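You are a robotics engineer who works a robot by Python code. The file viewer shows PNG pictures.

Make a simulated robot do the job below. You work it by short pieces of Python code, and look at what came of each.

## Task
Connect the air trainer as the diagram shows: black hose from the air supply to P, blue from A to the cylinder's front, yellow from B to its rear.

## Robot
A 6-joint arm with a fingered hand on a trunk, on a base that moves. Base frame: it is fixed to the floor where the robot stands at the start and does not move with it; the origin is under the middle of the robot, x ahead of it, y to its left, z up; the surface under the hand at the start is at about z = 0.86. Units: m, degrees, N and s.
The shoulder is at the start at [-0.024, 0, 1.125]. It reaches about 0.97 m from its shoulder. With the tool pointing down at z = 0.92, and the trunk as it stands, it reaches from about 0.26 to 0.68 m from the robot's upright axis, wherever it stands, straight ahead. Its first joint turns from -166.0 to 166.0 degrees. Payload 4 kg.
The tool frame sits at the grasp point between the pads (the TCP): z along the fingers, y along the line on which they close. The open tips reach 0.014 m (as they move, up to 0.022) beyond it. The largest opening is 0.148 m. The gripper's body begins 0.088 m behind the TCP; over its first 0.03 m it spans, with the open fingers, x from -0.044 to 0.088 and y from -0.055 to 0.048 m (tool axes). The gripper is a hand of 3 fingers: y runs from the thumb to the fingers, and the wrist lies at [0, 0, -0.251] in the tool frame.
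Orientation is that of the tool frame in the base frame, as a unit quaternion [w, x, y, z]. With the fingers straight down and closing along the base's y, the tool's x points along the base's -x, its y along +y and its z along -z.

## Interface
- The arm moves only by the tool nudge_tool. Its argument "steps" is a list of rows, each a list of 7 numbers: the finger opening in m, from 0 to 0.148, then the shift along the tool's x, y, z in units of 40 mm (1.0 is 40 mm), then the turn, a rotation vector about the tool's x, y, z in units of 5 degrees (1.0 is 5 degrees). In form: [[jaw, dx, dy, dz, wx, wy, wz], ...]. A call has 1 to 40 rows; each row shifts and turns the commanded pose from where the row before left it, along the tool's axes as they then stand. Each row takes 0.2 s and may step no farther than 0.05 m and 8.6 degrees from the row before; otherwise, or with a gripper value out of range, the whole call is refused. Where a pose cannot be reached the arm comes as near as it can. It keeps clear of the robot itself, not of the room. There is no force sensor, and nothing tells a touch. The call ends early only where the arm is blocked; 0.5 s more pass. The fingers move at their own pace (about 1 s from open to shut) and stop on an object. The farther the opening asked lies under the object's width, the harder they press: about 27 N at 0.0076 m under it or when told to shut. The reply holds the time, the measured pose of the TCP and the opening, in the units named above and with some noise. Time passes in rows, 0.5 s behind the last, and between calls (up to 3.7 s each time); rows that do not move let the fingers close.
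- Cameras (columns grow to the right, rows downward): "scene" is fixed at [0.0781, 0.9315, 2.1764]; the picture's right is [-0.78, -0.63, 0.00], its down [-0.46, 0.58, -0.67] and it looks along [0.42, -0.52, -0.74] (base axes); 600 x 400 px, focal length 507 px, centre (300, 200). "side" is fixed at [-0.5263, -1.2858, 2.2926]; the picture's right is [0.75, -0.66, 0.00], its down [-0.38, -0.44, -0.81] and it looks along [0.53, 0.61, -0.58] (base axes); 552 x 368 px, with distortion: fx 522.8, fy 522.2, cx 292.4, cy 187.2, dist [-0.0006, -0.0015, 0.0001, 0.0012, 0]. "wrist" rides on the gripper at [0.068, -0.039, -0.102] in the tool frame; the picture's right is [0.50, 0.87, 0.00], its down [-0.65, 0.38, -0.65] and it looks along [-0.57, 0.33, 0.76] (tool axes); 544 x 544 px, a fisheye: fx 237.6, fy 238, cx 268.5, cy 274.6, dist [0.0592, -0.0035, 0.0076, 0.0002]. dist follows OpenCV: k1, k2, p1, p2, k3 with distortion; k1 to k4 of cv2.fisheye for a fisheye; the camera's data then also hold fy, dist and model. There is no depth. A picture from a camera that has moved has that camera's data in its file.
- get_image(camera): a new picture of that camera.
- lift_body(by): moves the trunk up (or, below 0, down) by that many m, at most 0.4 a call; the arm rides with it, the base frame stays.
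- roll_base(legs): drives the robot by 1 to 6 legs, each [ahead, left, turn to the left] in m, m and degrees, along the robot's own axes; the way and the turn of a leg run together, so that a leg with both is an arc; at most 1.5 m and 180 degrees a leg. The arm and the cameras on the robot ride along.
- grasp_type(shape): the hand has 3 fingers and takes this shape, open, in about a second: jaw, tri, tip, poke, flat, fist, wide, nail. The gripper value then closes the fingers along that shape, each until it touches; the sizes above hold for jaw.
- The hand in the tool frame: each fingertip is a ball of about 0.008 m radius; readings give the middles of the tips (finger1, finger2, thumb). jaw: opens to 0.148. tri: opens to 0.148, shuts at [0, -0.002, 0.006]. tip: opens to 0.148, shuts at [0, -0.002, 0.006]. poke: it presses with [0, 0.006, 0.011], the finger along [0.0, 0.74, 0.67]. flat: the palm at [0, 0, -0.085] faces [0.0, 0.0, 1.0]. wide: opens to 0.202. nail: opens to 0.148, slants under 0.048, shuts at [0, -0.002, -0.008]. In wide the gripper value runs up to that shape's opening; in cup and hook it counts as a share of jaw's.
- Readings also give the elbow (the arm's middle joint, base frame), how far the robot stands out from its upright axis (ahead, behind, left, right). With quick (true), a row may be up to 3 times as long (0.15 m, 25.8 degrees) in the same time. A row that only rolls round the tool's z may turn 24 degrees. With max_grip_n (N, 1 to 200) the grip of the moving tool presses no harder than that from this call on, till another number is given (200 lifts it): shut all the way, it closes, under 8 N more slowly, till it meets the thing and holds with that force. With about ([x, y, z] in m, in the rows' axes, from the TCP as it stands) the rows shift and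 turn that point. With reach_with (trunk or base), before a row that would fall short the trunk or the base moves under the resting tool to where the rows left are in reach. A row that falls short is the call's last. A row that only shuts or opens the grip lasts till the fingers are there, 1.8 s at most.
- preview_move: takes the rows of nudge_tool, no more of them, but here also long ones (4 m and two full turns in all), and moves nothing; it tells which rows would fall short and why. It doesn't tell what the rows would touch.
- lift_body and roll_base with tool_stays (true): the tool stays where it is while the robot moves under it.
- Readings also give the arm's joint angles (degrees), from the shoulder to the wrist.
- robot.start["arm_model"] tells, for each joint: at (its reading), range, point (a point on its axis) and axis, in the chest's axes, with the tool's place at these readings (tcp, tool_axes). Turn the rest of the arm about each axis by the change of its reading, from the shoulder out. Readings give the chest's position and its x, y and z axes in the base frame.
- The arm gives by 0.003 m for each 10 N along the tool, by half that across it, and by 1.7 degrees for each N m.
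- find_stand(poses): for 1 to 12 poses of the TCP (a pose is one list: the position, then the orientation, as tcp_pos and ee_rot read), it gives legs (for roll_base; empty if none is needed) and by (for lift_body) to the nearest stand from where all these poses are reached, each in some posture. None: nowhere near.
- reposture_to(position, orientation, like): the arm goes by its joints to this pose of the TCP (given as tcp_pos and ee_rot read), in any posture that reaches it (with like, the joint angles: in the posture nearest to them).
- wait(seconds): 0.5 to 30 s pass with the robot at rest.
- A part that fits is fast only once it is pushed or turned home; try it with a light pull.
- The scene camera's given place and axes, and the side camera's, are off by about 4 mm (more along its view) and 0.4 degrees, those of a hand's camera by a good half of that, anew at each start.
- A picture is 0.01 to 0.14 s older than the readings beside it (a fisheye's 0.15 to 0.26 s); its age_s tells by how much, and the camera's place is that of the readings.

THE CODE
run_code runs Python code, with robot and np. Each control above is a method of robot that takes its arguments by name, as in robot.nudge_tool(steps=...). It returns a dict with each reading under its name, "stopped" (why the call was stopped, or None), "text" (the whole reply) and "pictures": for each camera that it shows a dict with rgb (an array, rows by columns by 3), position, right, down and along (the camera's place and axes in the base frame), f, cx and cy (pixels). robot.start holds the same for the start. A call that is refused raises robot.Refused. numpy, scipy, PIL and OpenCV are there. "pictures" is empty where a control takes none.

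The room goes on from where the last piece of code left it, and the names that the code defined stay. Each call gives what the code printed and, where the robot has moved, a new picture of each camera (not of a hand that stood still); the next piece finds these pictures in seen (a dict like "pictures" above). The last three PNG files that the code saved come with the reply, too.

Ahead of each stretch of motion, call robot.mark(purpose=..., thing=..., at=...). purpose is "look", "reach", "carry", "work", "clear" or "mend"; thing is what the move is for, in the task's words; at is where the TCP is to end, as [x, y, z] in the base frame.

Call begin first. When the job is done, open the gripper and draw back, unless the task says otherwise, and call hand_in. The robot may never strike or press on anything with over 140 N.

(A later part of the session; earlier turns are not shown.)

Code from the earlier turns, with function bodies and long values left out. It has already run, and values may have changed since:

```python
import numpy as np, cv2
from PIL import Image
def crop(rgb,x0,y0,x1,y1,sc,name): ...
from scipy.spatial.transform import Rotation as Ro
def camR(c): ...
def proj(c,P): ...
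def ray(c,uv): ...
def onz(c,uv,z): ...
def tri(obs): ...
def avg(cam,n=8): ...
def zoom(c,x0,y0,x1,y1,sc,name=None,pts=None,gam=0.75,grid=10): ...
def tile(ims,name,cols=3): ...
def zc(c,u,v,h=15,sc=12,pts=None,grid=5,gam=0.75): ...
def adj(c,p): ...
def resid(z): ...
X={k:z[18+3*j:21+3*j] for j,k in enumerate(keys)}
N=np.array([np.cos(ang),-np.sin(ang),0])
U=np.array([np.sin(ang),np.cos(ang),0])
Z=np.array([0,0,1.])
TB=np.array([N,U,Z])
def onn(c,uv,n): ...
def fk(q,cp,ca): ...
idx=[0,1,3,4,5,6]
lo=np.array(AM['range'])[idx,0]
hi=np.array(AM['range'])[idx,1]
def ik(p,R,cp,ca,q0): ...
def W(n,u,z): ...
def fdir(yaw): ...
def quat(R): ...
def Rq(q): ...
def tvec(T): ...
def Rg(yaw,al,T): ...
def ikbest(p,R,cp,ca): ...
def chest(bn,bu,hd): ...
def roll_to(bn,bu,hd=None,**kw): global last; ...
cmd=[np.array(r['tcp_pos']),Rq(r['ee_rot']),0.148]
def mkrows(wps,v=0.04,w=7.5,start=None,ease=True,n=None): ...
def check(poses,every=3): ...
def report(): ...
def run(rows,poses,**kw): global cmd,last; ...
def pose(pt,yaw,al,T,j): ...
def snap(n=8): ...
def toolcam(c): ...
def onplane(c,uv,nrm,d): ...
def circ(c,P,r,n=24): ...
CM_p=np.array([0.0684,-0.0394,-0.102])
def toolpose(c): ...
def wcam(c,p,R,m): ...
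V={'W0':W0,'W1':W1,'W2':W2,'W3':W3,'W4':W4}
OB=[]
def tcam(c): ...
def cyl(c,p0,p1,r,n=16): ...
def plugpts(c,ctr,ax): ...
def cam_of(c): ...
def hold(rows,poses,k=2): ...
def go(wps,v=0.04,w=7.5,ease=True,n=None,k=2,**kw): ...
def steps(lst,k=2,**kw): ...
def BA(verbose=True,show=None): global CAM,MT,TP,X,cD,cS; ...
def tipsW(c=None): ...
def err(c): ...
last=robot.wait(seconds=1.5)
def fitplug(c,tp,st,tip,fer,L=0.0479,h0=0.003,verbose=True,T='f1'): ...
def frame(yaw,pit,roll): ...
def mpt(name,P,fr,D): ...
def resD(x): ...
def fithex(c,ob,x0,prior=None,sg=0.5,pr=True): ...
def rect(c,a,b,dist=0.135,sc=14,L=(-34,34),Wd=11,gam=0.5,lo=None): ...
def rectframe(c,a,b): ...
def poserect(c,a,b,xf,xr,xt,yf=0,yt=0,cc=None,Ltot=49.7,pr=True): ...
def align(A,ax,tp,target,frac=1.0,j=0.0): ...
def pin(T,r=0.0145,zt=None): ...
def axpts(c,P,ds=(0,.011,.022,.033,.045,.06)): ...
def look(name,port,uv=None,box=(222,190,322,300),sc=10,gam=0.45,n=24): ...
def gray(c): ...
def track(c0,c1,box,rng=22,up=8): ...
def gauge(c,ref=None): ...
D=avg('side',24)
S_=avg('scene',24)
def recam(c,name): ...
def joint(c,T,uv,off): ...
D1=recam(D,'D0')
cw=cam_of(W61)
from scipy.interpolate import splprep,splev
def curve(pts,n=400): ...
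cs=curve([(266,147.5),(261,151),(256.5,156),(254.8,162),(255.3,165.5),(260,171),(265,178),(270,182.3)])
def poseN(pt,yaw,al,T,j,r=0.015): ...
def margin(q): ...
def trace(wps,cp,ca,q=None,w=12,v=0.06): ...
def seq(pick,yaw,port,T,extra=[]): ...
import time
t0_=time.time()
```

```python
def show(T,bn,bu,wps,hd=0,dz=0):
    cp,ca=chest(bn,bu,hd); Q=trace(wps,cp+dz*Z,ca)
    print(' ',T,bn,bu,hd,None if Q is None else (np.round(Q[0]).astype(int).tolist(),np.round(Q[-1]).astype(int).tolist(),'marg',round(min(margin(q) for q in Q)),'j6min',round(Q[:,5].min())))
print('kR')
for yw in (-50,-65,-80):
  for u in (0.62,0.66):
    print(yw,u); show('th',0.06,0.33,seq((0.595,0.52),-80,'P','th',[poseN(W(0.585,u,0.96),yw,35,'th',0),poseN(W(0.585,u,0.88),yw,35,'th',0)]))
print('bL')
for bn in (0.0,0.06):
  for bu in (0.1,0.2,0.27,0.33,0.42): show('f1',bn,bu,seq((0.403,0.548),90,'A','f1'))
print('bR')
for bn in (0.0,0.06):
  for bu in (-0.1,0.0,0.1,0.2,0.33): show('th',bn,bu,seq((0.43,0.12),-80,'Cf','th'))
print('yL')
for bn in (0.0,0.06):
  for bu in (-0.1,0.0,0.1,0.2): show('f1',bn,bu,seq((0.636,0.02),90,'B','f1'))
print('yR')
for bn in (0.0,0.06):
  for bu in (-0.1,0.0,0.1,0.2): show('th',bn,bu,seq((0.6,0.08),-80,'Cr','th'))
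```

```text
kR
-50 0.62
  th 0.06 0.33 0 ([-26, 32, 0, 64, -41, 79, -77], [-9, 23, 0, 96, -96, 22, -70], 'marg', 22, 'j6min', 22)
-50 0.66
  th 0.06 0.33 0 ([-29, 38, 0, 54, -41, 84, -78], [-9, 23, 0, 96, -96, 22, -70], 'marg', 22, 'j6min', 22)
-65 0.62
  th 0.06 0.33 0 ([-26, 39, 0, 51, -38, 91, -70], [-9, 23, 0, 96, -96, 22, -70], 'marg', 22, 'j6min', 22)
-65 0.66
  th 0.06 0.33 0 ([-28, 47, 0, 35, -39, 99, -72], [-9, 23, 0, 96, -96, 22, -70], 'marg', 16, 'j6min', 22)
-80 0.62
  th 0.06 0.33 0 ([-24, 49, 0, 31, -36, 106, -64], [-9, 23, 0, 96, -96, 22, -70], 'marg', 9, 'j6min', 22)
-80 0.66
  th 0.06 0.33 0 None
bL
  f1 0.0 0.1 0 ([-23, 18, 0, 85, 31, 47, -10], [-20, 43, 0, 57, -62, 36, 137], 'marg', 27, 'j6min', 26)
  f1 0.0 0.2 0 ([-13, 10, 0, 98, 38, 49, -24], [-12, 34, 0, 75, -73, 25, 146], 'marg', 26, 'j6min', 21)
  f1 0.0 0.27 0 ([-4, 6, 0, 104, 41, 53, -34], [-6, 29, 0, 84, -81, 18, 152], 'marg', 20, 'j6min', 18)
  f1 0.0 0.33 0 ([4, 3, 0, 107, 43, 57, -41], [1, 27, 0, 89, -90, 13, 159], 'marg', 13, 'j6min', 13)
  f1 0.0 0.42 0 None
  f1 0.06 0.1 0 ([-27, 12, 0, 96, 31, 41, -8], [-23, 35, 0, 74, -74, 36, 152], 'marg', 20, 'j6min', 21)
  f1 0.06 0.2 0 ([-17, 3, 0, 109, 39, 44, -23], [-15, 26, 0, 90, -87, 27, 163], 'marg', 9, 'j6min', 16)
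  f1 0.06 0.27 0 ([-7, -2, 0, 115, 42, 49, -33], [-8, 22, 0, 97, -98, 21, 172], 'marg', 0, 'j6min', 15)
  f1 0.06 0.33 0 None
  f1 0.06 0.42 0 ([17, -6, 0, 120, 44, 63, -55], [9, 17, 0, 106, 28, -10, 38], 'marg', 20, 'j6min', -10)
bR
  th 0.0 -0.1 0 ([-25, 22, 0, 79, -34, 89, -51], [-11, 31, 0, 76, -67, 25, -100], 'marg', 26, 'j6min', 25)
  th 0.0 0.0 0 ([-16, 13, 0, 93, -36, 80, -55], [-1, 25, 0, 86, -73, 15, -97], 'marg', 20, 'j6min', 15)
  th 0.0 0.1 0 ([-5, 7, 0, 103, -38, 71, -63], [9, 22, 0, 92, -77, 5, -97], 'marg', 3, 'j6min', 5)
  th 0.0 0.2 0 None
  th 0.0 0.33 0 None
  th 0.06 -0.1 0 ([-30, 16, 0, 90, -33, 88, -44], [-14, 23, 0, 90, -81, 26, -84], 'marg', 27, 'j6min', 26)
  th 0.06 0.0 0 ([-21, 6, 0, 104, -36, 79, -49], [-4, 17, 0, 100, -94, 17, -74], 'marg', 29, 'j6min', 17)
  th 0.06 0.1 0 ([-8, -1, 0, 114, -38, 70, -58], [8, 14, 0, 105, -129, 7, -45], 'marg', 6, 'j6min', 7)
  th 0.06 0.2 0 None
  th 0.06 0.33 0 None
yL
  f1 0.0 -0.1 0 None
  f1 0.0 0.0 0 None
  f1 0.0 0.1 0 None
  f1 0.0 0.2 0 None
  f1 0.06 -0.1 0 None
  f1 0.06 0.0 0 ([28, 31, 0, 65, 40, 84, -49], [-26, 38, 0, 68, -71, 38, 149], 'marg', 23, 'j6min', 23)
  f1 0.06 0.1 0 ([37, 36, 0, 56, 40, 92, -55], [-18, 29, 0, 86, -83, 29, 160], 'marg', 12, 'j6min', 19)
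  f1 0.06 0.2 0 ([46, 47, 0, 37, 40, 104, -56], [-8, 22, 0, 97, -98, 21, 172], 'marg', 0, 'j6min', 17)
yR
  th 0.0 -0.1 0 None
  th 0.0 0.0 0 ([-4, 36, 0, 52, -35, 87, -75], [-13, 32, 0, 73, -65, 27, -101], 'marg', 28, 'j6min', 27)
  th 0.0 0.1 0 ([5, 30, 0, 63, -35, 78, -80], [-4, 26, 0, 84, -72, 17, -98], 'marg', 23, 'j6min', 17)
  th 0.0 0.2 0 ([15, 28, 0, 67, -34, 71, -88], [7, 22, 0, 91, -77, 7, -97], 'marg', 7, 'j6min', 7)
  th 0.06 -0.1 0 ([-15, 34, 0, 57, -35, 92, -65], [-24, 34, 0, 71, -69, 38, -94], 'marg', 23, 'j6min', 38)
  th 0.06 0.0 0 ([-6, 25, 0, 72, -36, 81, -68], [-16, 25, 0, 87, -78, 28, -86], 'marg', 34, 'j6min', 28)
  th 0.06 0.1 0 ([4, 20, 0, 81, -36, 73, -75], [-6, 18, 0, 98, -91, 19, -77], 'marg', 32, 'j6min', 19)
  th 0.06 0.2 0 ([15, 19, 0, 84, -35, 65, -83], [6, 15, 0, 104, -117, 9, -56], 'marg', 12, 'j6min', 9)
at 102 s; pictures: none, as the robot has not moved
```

```python
def jointway(a,b,q0,nmid=6,bulge=None):
    """waypoints from pose a to pose b along a straight line in joint space (orientation), straight line for the TCP"""
    cp,ca=last['chest position'],last['chest axes']
    qa,e=ik(a[0],a[1],cp,ca,q0); qb,e2=ik(b[0],b[1],cp,ca,b[3]); print('qa',np.round(qa),'qb',np.round(qb),round(e,1),round(e2,1))
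    out=[]
    for i in range(1,nmid+1):
        s=i/nmid; p,R=fk(qa+(qb-qa)*s,cp,ca); pl=a[0]+(b[0]-a[0])*s+(0 if bulge is None else bulge*4*s*(1-s))
        out.append((pl,R,a[2]+(b[2]-a[2])*s))
    out[-1]=(b[0],b[1],b[2]); return out
p0,R0,_=cmd
pr=p0+0.004*N
w1=(pr-0.022*N+0.025*Z,R0,0.03); w2=(pr-0.055*N+0.055*Z-0.01*U,Ro.from_rotvec(-N*0+U*np.radians(6)).as_matrix()@R0,0.035)
hb=poseN(W(0.592,0.585,0.975),-65,35,'th',0.05)
mid=jointway(w2,hb+([-26,39,0,51,-38,91,-70],),last['joint angles'],bulge=0.015*Z)
rows,poses=mkrows([w1,w2]+mid,v=0.03,w=7.6,start=(pr,R0,0.03))
print(len(rows),np.abs(np.linalg.norm(np.array(rows)[:,4:],axis=1)).max()*5)
q=np.array(last['joint angles'])
for p,R,j in poses[::2]:
    q,e=ik(p,R,last['chest position'],last['chest axes'],q); print(TB@p,'lean %.0f'%np.degrees(np.arccos(-R[2,2])),'cam',np.round(TB@(p+R@CM_p),3),np.round(q),round(e,1))
```

```text
qa [-27.  26.   0.  78. -60.  43. 142.] qb [-22.  35.   0.  56. -38.  88. -72.] 0.0 0.0
36 7.368380657237251
[0.6989 0.7104 0.9293] lean 54 cam [0.642 0.781 1.021] [-25.  35.   0.  73. -73.  39. 153.] 0.0
[0.6854 0.711  0.9447] lean 54 cam [0.629 0.782 1.036] [-26.  33.   0.  75. -73.  40. 153.] 0.0
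[0.6577 0.7033 0.9718] lean 51 cam [0.606 0.774 1.067] [-27.  27.   0.  78. -65.  42. 146.] 0.0
[0.6425 0.6966 0.9835] lean 47 cam [0.593 0.775 1.073] [-28.  26.   0.  77. -59.  46. 133.] 0.0
[0.64   0.6862 0.9863] lean 46 cam [0.583 0.775 1.06 ] [-28.  26.   0.  76. -57.  50. 116.] 0.0
[0.6373 0.6759 0.9884] lean 46 cam [0.571 0.77  1.046] [-28.  26.   0.  74. -56.  54. 101.] 0.0
[0.6334 0.6664 0.9904] lean 44 cam [0.558 0.761 1.035] [-28.  27.   0.  73. -54.  57.  84.] 0.0
[0.6296 0.657  0.9914] lean 44 cam [0.544 0.748 1.024] [-28.  27.   0.  71. -53.  61.  69.] 0.0
[0.6258 0.6476 0.9916] lean 42 cam [0.531 0.73  1.019] [-28.  28.   0.  69. -50.  65.  52.] 0.0
[0.622  0.6382 0.9917] lean 41 cam [0.518 0.71  1.016] [-27.  29.   0.  67. -49.  68.  37.] 0.0
[0.6182 0.6289 0.991 ] lean 40 cam [0.507 0.688 1.02 ] [-27.  29.   0.  66. -47.  71.  20.] 0.0
[0.6145 0.6196 0.9893] lean 39 cam [0.499 0.665 1.025] [-26.  30.   0.  64. -46.  75.   5.] 0.0
[0.6108 0.6104 0.9872] lean 38 cam [0.495 0.643 1.035] [-26.  31.   0.  62. -44.  78. -11.] 0.0
[0.6071 0.6013 0.9843] lean 37 cam [0.496 0.621 1.047] [-25.  32.   0.  60. -42.  81. -27.] 0.0
[0.6034 0.5922 0.9809] lean 36 cam [0.501 0.601 1.059] [-24.  33.   0.  59. -41.  83. -43.] 0.0
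[0.6003 0.5845 0.9775] lean 35 cam [0.51  0.585 1.069] [-23.  33.   0.  58. -39.  85. -56.] 0.0
[0.5981 0.5791 0.9748] lean 35 cam [0.517 0.576 1.075] [-23.  34.   0.  57. -39.  87. -65.] 0.0
[0.5968 0.576  0.9731] lean 35 cam [0.522 0.571 1.078] [-23.  35.   0.  56. -38.  88. -71.] 0.0
at 102 s; pictures: none, as the robot has not moved
```

```python
robot.mark(purpose="clear",thing="black hose plug in the air supply",at=w2[0].tolist())
steps([(pr,R0,0.0),(pr,R0,0.018),(pr,R0,0.03)],k=0)
W62=snap(12)
robot.mark(purpose="reach",thing="black hose's free end",at=hb[0].tolist())
rows,poses=mkrows([w1,w2]+mid,v=0.035,w=8.6); print(len(rows),np.linalg.norm(np.array(rows)[:,4:],axis=1).max()*5)
run(rows,poses,max_grip_n=6)
last=robot.grasp_type(shape='nail'); cmd[2]=0.148; report()
W63=snap(24); D2=recam(avg('side',24),'D0'); S2=recam(avg('scene',24),'S0')
zoom(W63,100,100,440,440,3,'a.png',gam=0.6,grid=20)
zoom(S2,150,220,330,320,7,'b.png',gam=0.6,grid=10)
```

```text
t 103.8 stopped None tcp(nuz) [0.7018 0.7114 0.9236] err(nuz)mm [-0.2  1.5 -2. ] rot err [ 0.01  0.14 -0.23]
 grip 0.0302 tips [[0.022, 0.0123, 0.0065], [-0.0196, 0.0114, 0.0065], [-0.0008, -0.0231, 0.0059]] r [25.2 22.7 23.1] q [-25.0, 36.2, 0.0, 72.0, -73.5, 39.1, 153.4]
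32 8.266487696049158
t 110.5 stopped None tcp(nuz) [0.5958 0.5757 0.9712] err(nuz)mm [-0.8  0.5 -1.5] rot err [-0.01 -0.03 -0.29]
 grip 0.0466 tips [[0.0284, 0.0167, 0.0052], [-0.0279, 0.0159, 0.006], [0.0006, -0.0321, 0.0062]] r [32.9 32.1 32.1] q [-22.6, 35.1, 0.0, 55.5, -38.3, 88.8, -71.6]
t 111.4 stopped None tcp(nuz) [0.5958 0.5758 0.9714] err(nuz)mm [-0.8  0.6 -1.3] rot err [-0.01 -0.03 -0.29]
 grip 0.14 tips [[0.0697, 0.0404, 0.0068], [-0.0704, 0.0401, 0.0062], [-0.0003, -0.0811, 0.0062]] r [80.6 81.  81.1] q [-22.6, 35.1, 0.0, 55.5, -38.4, 88.8, -71.5]
at 111 s; pictures: scene, wrist, side, a.png, b.png
```

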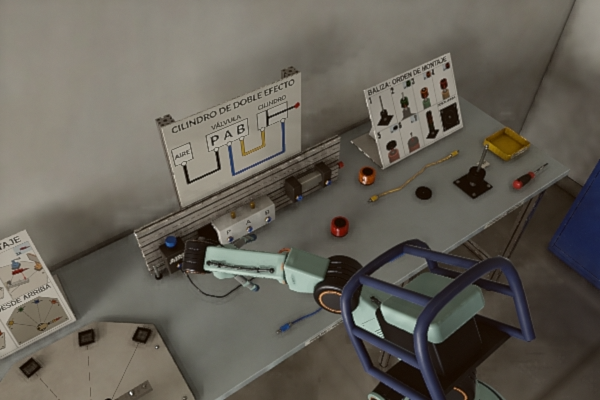

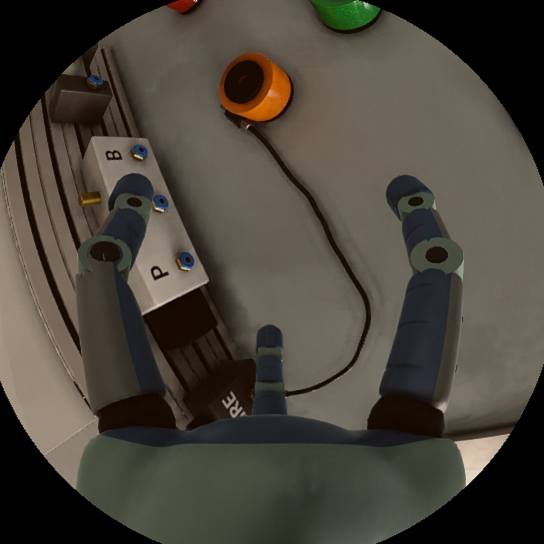

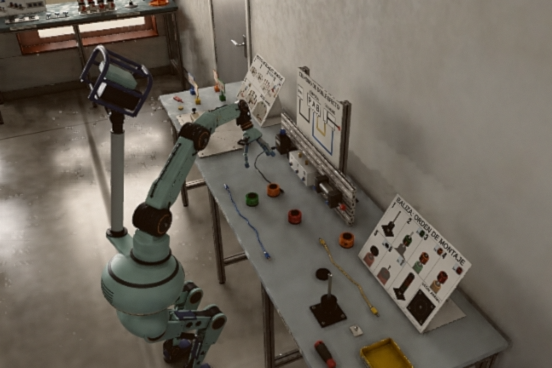

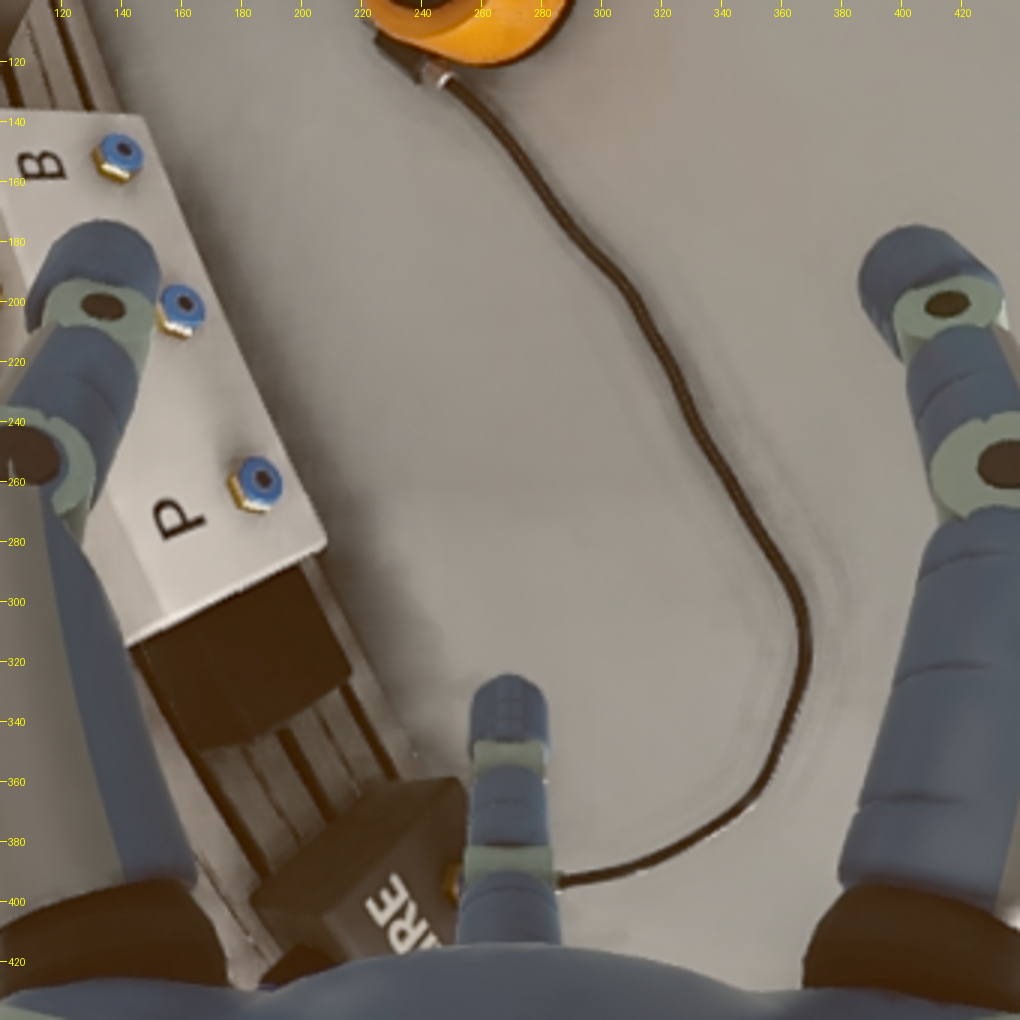

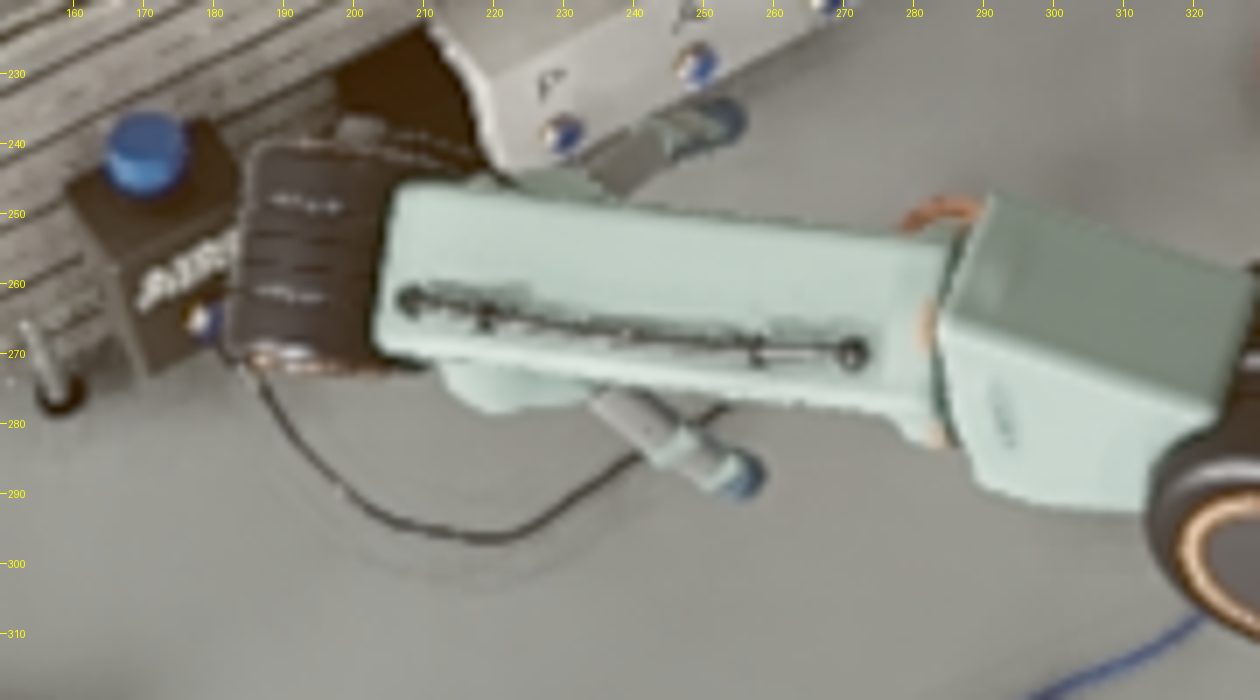

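```python
cw=cam_of(W63)
ims=[]
for k in ['P','A','B','Cr']:
    uv=proj(cw,X[k]); x,y=int(uv[0]),int(uv[1]); print(k,uv)
    ims.append(zoom(W63,x-15,y-15,x+15,y+15,20,gam=0.6,grid=5,pts=[uv]))
im=Image.new('RGB',(1200,1200))
for i,a in enumerate(ims): im.paste(a,(600*(i%2),600*(i//2)))
im.save('a.png')
zoom(W63,205,85,295,175,12,'b.png',gam=0.5,grid=5)
zoom(D2,240,130,310,200,14,'c.png',gam=0.6,grid=5)
```

```text
P [187.5692 260.3168]
A [161.5995 201.826 ]
B [141.1353 150.4161]
Cr [96.5685 79.2595]
at 111 s; pictures: a.png, b.png, c.png
```

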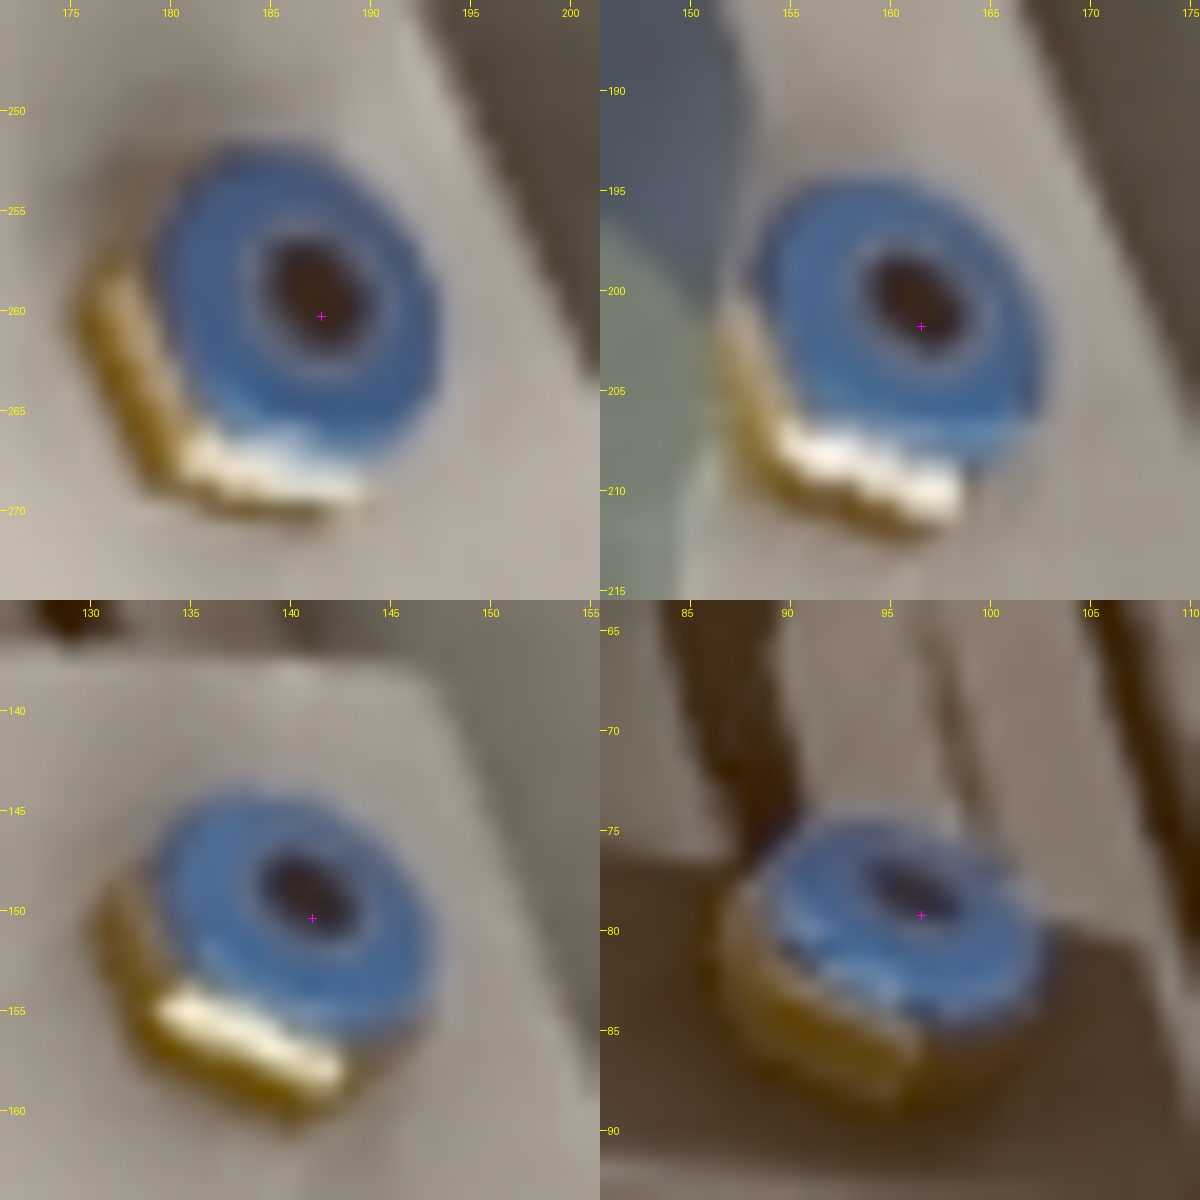

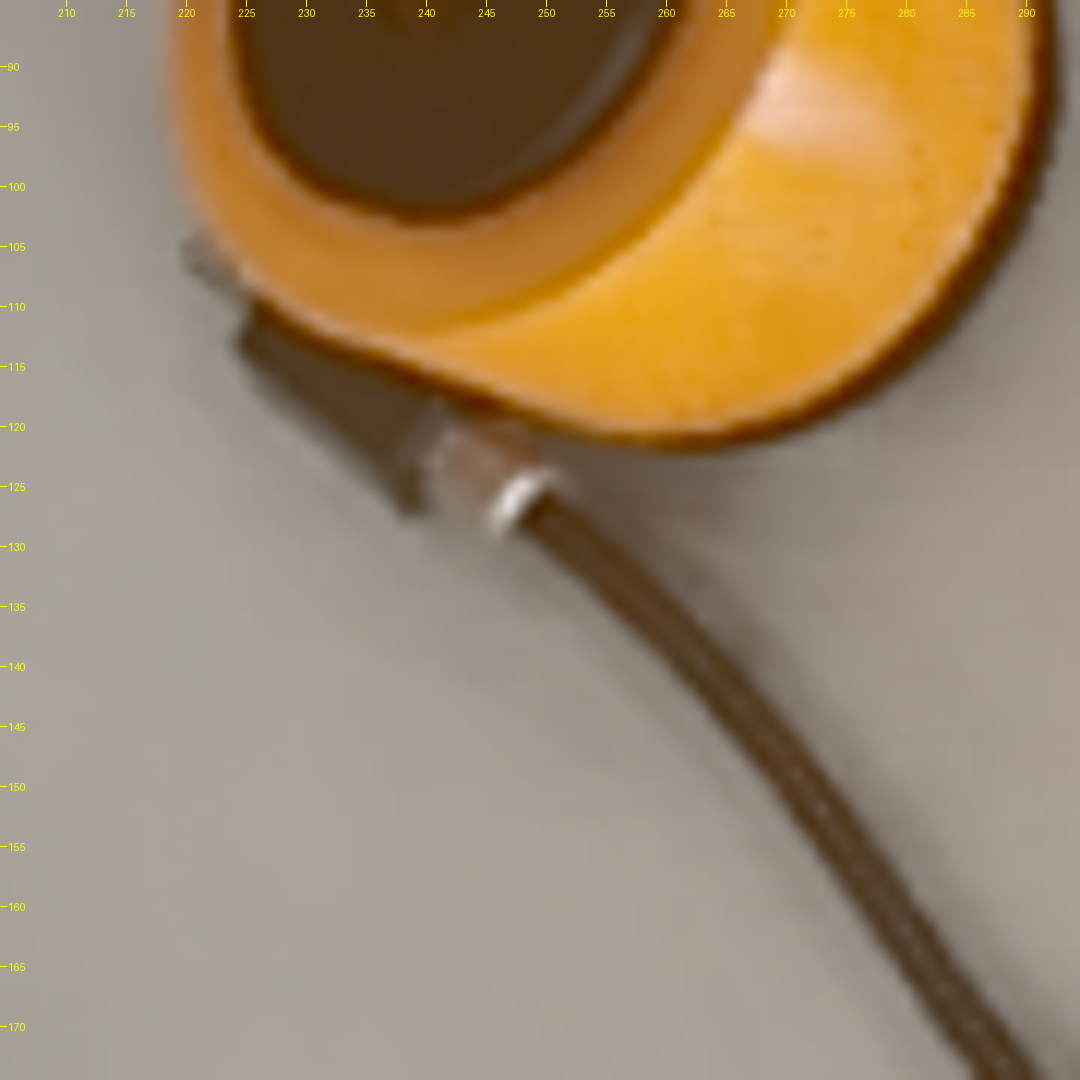

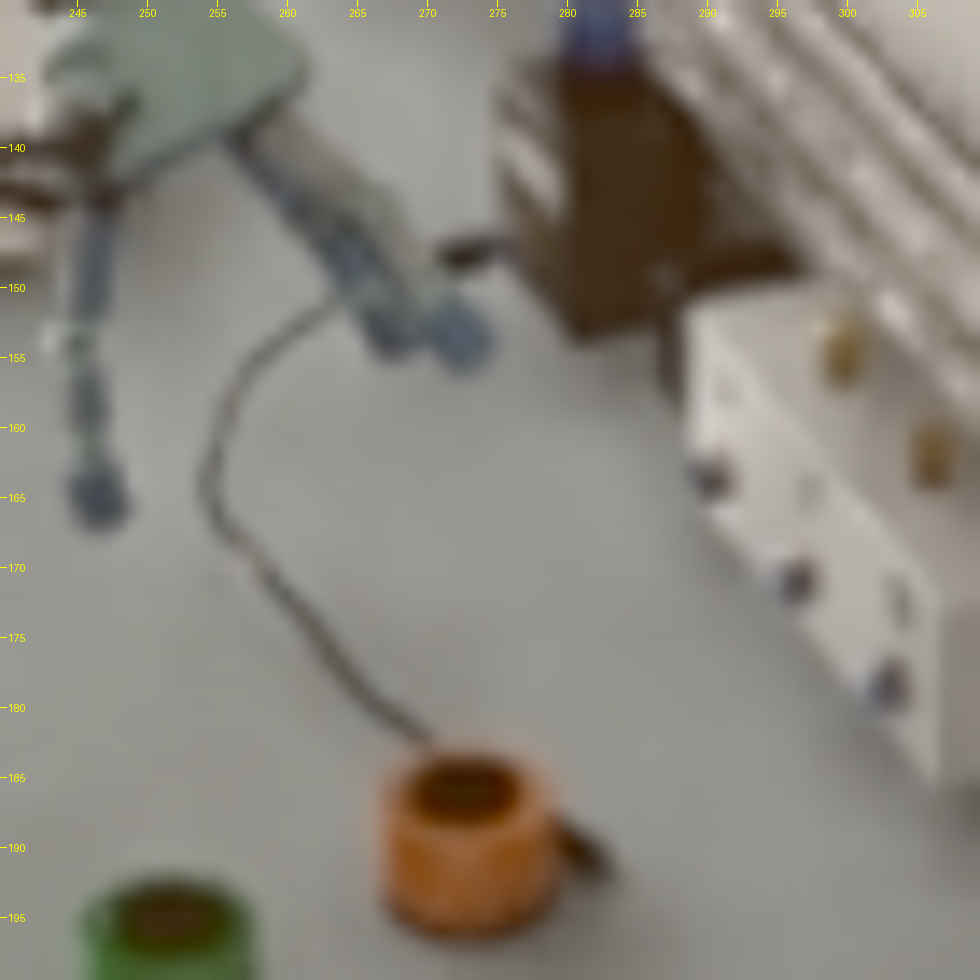

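```python
V['W63']=W63
for k,uv in [('P',(187.3,259.4)),('A',(161.3,200.7)),('B',(141.0,149.3)),('Cr',(96.2,78.2))]: OB.append(('W63',k,uv,0.3))
BA(show=['S','P','A','B','Cr','Cf'])
cw=CAM['W63']; D2=recam(D2,'D0'); S2=recam(S2,'S0')
cs=curve([(263,151.3),(260,153.5),(256.7,156.7),(255.2,160.5),(254.3,164),(255,166.7),(258.5,170.5),(262,174.7),(265,178.5),(270,182.5)])
sS=curve([(187,275),(192,283),(198,289.5),(204,294),(212,296),(220,296.7),(226,294.5),(233,289.7),(240,285.3),(252,278)])
for uv in [(249,126.5),(262,139),(275,156),(289,174),(308,195),(321,220),(332,243),(345,265),(358,286),(366,303),(367,323),(361,345),(350,366),(330,380),(310,389)]:
    d=ray(cw,uv); ts=np.linspace(0.15,0.30,900); P=cw['position']+ts[:,None]*d; P=P[P[:,2]>0.858]
    d1=np.linalg.norm(proj(D2,P)[:,None]-cs[None],axis=2).min(1); d2=np.linalg.norm(proj(S2,P)[:,None]-sS[None],axis=2).min(1)
    print(uv,'side',np.round(TB@P[d1.argmin()],4),round(d1.min(),2),'scene',np.round(TB@P[d2.argmin()],4),round(d2.min(),2))
for uv in [(248.5,126),(221,106)]: print(TB@onz(cw,uv,0.8675))
```

```text
mount [-0.9913 -0.3894  0.8056  2.7636 -0.0669 -3.2855] sd [0.7347 0.4894 0.8304 1.7111 2.1227 1.8419] rms 0.44349454261107407
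W30 [-0.3 -1.   0.6 -0.1 -0.1 -0.2]
W41 [ 0.2 -0.1  0.2 -0.  -0.1 -0. ]
W63 [ 0.2  0.1 -0.   0.2 -0.1  0.3]
A [0.723  0.47   0.9192] [0.9 0.6 0.8]
B [0.7227 0.3995 0.9192] [0.9 0.8 0.8]
Cf [0.7219 0.1592 0.9492] [1.3 0.9 0.9]
Cr [0.7224 0.2792 0.9492] [1.1 0.9 0.9]
P [0.7232 0.5404 0.9192] [0.9 0.6 0.8]
S [0.7227 0.7105 0.9198] [0.6 0.5 0.6]
(249, 126.5) side [0.6032 0.4658 0.8987] 3.11 scene [0.5778 0.4996 0.9556] 24.68
(262, 139) side [0.6029 0.4775 0.8873] 1.92 scene [0.5766 0.5087 0.9502] 21.06
(275, 156) side [0.6049 0.4929 0.874 ] 0.98 scene [0.5833 0.5138 0.9279] 16.79
(289, 174) side [0.6063 0.5109 0.8599] 0.02 scene [0.607  0.5104 0.8581] 10.08
(308, 195) side [0.5981 0.5383 0.8614] 0.02 scene [0.5993 0.5378 0.8581] 1.51
(321, 220) side [0.5984 0.5646 0.8582] 0.02 scene [0.5982 0.5647 0.8589] 0.04
(332, 243) side [0.5981 0.5888 0.8581] 0.03 scene [0.5976 0.5887 0.8595] 0.02
(345, 265) side [0.5922 0.6115 0.8666] 0.0 scene [0.5922 0.6115 0.8666] 0.02
(358, 286) side [0.5878 0.6338 0.8686] 0.01 scene [0.587  0.6331 0.871 ] 0.03
(366, 303) side [0.586  0.6512 0.8708] 0.01 scene [0.5842 0.6489 0.8766] 0.01
(367, 323) side [0.5891 0.667  0.8798] 0.01 scene [0.5885 0.666  0.8818] 0.06
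(361, 345) side [0.6019 0.6876 0.8817] 0.01 scene [0.5987 0.6828 0.8897] 0.01
(350, 366) side [0.6164 0.703  0.8917] 0.04 scene [0.6132 0.6983 0.8983] 0.06
(330, 380) side [0.6384 0.7106 0.9009] 0.01 scene [0.635  0.7064 0.9061] 0.02
(310, 389) side [0.6562 0.71   0.9136] 0.95 scene [0.6567 0.7105 0.913 ] 0.02
[0.6173 0.4465 0.8675]
[0.6343 0.4034 0.8675]
at 111 s; pictures: none, as the robot has not moved
```

```python
def poseT(pt,yaw,al,j,T='th'):
    R=Rg(yaw,al,T); r=j/2+0.008; return (np.array(pt)-R@(r*tvec(T)[0]+np.array([0,0,0.006])),R,j)
print(TB@onz(cw,(224,113),0.8675),TB@onz(cw,(239,127.5),0.8675))
wp=[poseT(W(0.634,0.415,0.945),-75,9,0.10),poseT(W(0.6337,0.4035,0.905),-75,4,0.10),poseT(W(0.6337,0.4045,0.8805),-75,4,0.10)]
rows,poses=mkrows(wp,v=0.025,w=6); print(len(rows))
q=np.array(last['joint angles'])
for p,R,j in poses:
    q,e=ik(p,R,last['chest position'],last['chest axes'],q); r=j/2+0.008
    tp=[TB@(p+R@(r*tvec(T)[0]+[0,0,0.006])) for T in('th','f1','f2')]
    print(np.round(tp,3).tolist(),np.round(q),round(e,1))
```

```text
[0.6351 0.4133 0.8675] [0.6275 0.4404 0.8675]
9
[[0.628, 0.5, 1.011], [0.524, 0.563, 0.945], [0.65, 0.621, 0.946]] [-21.  34.   0.  57. -36.  87. -73.] 0.0
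[[0.632, 0.475, 1.002], [0.533, 0.543, 0.947], [0.655, 0.593, 0.947]] [-17.  31.   0.  59. -32.  84. -75.] 0.0
[[0.635, 0.451, 0.988], [0.543, 0.522, 0.945], [0.658, 0.565, 0.947]] [-12.  30.   0.  61. -26.  81. -77.] 0.0
[[0.636, 0.433, 0.973], [0.552, 0.505, 0.942], [0.66, 0.541, 0.943]] [ -8.  29.   0.  62. -20.  79. -80.] 0.0
[[0.635, 0.42, 0.956], [0.559, 0.491, 0.936], [0.661, 0.521, 0.936]] [ -4.  28.   0.  63. -14.  77. -83.] 0.0
[[0.634, 0.411, 0.938], [0.563, 0.481, 0.926], [0.66, 0.507, 0.926]] [ -1.  28.   0.  65.  -8.  75. -86.] 0.0
[[0.634, 0.404, 0.91], [0.563, 0.474, 0.903], [0.66, 0.5, 0.903]] [  1.  29.   0.  68.  -5.  71. -89.] 0.0
[[0.634, 0.404, 0.889], [0.563, 0.475, 0.883], [0.66, 0.501, 0.883]] [  2.  30.   0.  70.  -4.  69. -89.] 0.0
[[0.634, 0.404, 0.88], [0.563, 0.475, 0.874], [0.66, 0.501, 0.874]] [  2.  30.   0.  71.  -4.  67. -89.] 0.0
at 111 s; pictures: none, as the robot has not moved
```

```python
wp=[poseT(W(0.633,0.412,0.945),-75,9,0.10),poseT(W(0.633,0.399,0.905),-75,4,0.10),poseT(W(0.633,0.3995,0.8805),-75,4,0.10)]
robot.mark(purpose="reach",thing="black hose's free plug",at=wp[-1][0].tolist())
go(wp,v=0.022,w=6,k=1)
W64=snap(12); print(tipsW(W64))
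zoom(W64,110,130,290,310,6,'a.png',gam=0.5,grid=10)
```

```text
t 114.0 stopped None tcp(nuz) [0.6184 0.4563 0.8808] err(nuz)mm [ 0.5  0.5 -1.6] rot err [-0.03  0.05 -0.21]
 grip 0.1002 tips [[0.0499, 0.029, 0.0053], [-0.0495, 0.0292, 0.0067], [-0.0004, -0.0579, 0.0064]] r [57.7 57.5 57.9] q [1.8, 29.9, 0.0, 71.0, -3.9, 67.4, -89.0]
[[0.5629 0.4704 0.8738]
 [0.659  0.4959 0.8722]
 [0.6336 0.3994 0.8786]]
at 114 s; pictures: scene, wrist, side, a.png
```

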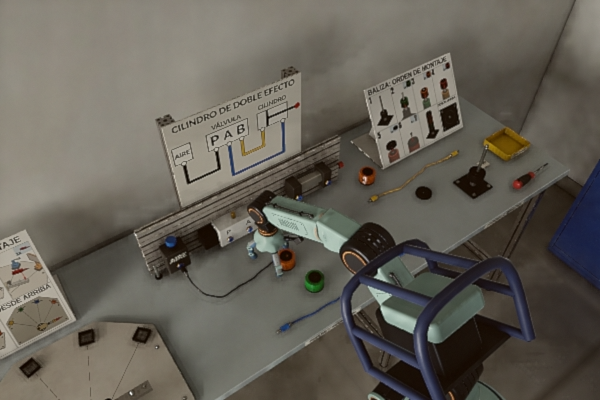

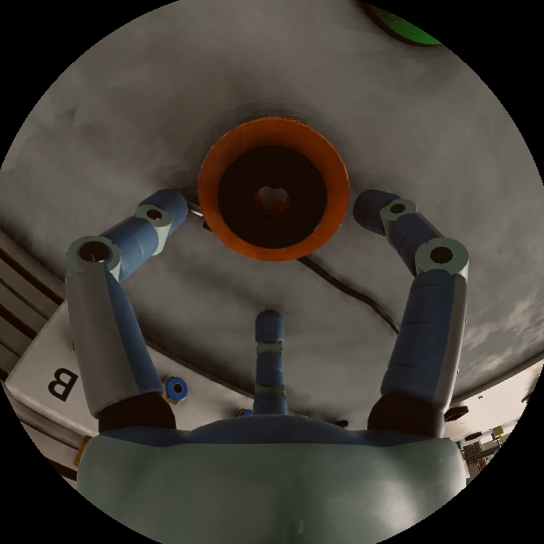

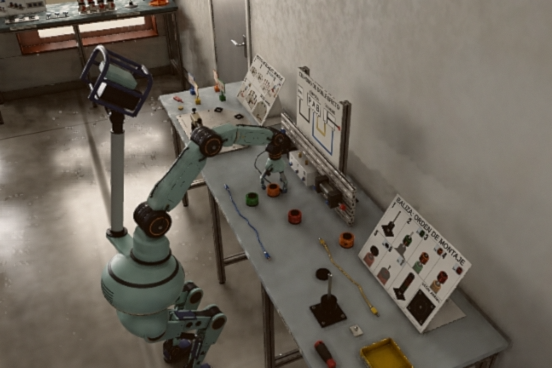

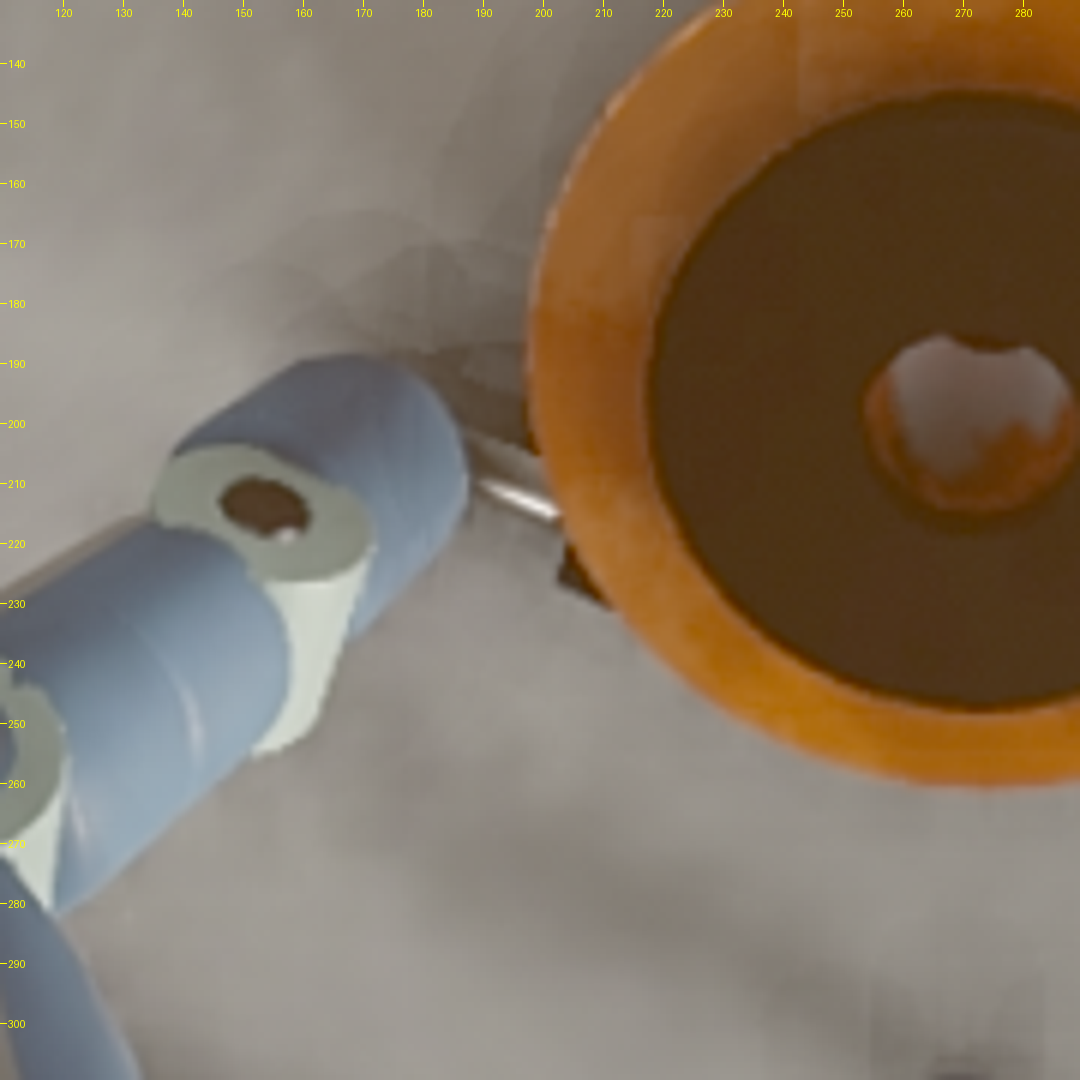

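```python
wp=[poseT(W(0.6285,0.413,0.8803),-75,4,0.10),poseT(W(0.6235,0.437,0.8803),-75,4,0.10),poseT(W(0.617,0.478,0.8803),-76,4,0.10)]
robot.mark(purpose="work",thing="black hose's free plug: draw it clear of the orange part",at=wp[-1][0].tolist())
go(wp,v=0.012,w=6,k=2)
W65=snap(16); print(tipsW(W65))
zoom(W65,140,150,320,330,6,'a.png',gam=0.5,grid=10)
```

```text
t 116.2 stopped None tcp(nuz) [0.6017 0.5342 0.8813] err(nuz)mm [-1.3 -0.3 -0.9] rot err [-0.27  0.07 -0.13]
 grip 0.1002 tips [[0.0499, 0.029, 0.0053], [-0.0495, 0.0292, 0.0067], [-0.0004, -0.0579, 0.0064]] r [57.7 57.5 57.9] q [-6.2, 31.7, 0.0, 67.9, -5.8, 69.5, -79.4]
[[0.5469 0.55   0.8739]
 [0.6434 0.5739 0.8722]
 [0.6166 0.4778 0.8791]]
at 116 s; pictures: scene, wrist, side, a.png
```

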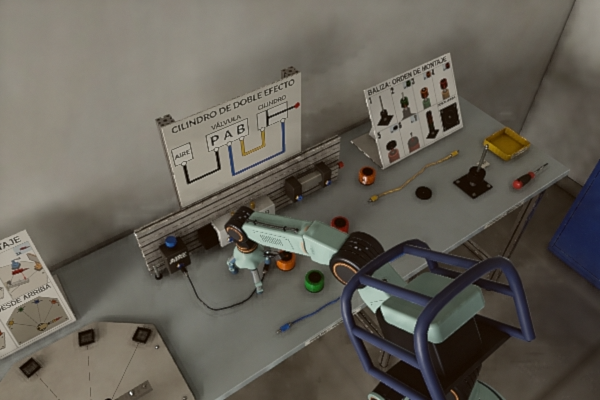

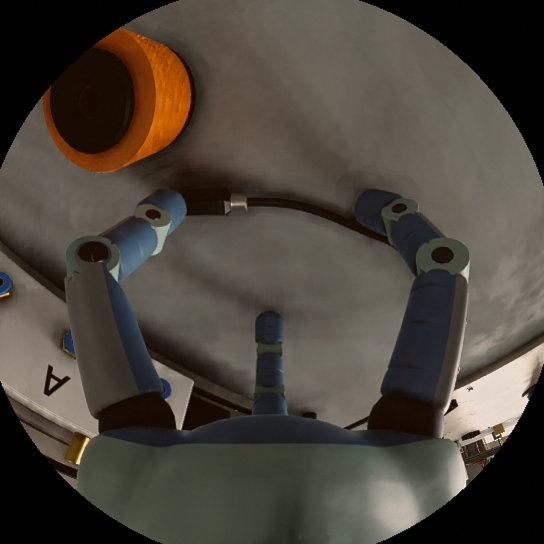

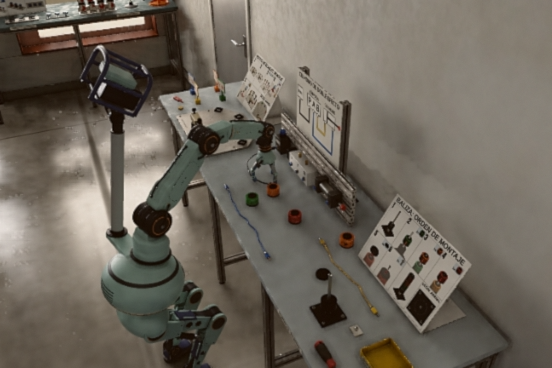

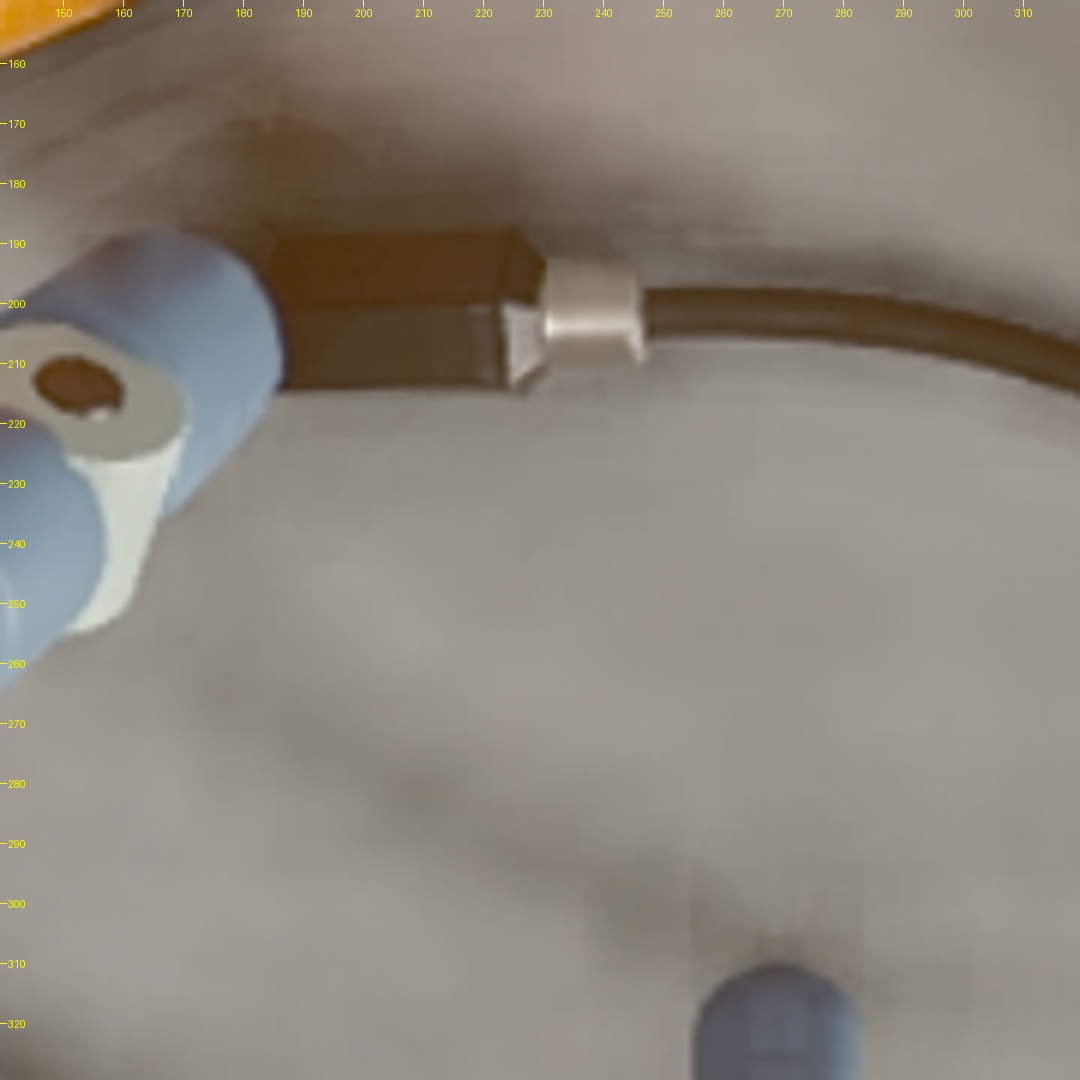

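```python
cw=cam_of(W65)
a=onz(cw,(246,201.8),0.8675); b=onz(cw,(190,201.5),0.8675); r_=onz(cw,(224,201.4),0.8675); ax=(b-a)/np.linalg.norm(b-a)
print(TB@a,TB@r_,TB@b,'yaw',np.degrees(np.arctan2(ax@U,ax@N)),np.linalg.norm(r_-a))
for uv in [(270,201.5),(300,206),(330,215),(360,227),(385,238)]: print(TB@onz(cw,uv,0.8635))
print('or1',TB@onz(cw,(90,101),0.901))
S3=recam(avg('scene',16),'S0'); print(TB@onz(S3,(285.5,255),0.901)); zoom(S3,160,230,330,330,8,'a.png',gam=0.6,grid=10,pts=proj(S3,[W(0.587,0.4269,0.901)]))
def links(p,R,r,shape='nail'):
    """centres of tip, DIP, PIP for the 3 fingers"""
    L=[(r,-0.008),(r+0.022,-0.0135),(r*0.6+0.048,-0.043)] if shape=='nail' else [(r,0.0055),(r+0.0145,-0.0105),(r*0.65+0.038,-0.0405)]
    return {T:np.array([TB@(p+R@(a*tvec(T)[0]+[0,0,b])) for a,b in L]) for T in('th','f1','f2')}
bc=a+ax*0.0227; yw=np.degrees(np.arctan2(ax@U,ax@N))
pt=bc-0.009*ax; pt[2]=0.8712
pk=poseN(pt,yw,35,'th',0.03); L=links(pk[0],pk[1],0.023)
for T in L: print(T,np.round(L[T],4).tolist(),np.round(np.hypot(L[T][:,0]-0.587,L[T][:,1]-0.427)*1000-25-9,1))
```

```text
[0.5911 0.5046 0.8675] [0.5992 0.496  0.8675] [0.6124 0.4819 0.8675] yaw -46.86324284374918 0.01186067263249508
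[0.5833 0.5143 0.8635]
[0.5734 0.5274 0.8635]
[0.5647 0.5427 0.8635]
[0.5561 0.5603 0.8635]
[0.5482 0.577  0.8635]
or1 [0.5864 0.4261 0.901 ]
[0.5869 0.4266 0.901 ]
th [[0.6176, 0.4764, 0.8887], [0.6277, 0.4656, 0.9058], [0.6256, 0.4679, 0.9396]] [24.1 22.1 22.2]
f1 [[0.5837, 0.4834, 0.8689], [0.5615, 0.4793, 0.8671], [0.5346, 0.4867, 0.8864]] [22.5 24.2 45.4]
f2 [[0.6128, 0.5107, 0.8689], [0.6184, 0.5326, 0.8671], [0.6127, 0.5599, 0.8864]] [ 53.5  76.1 101.3]
at 116 s; pictures: a.png
```

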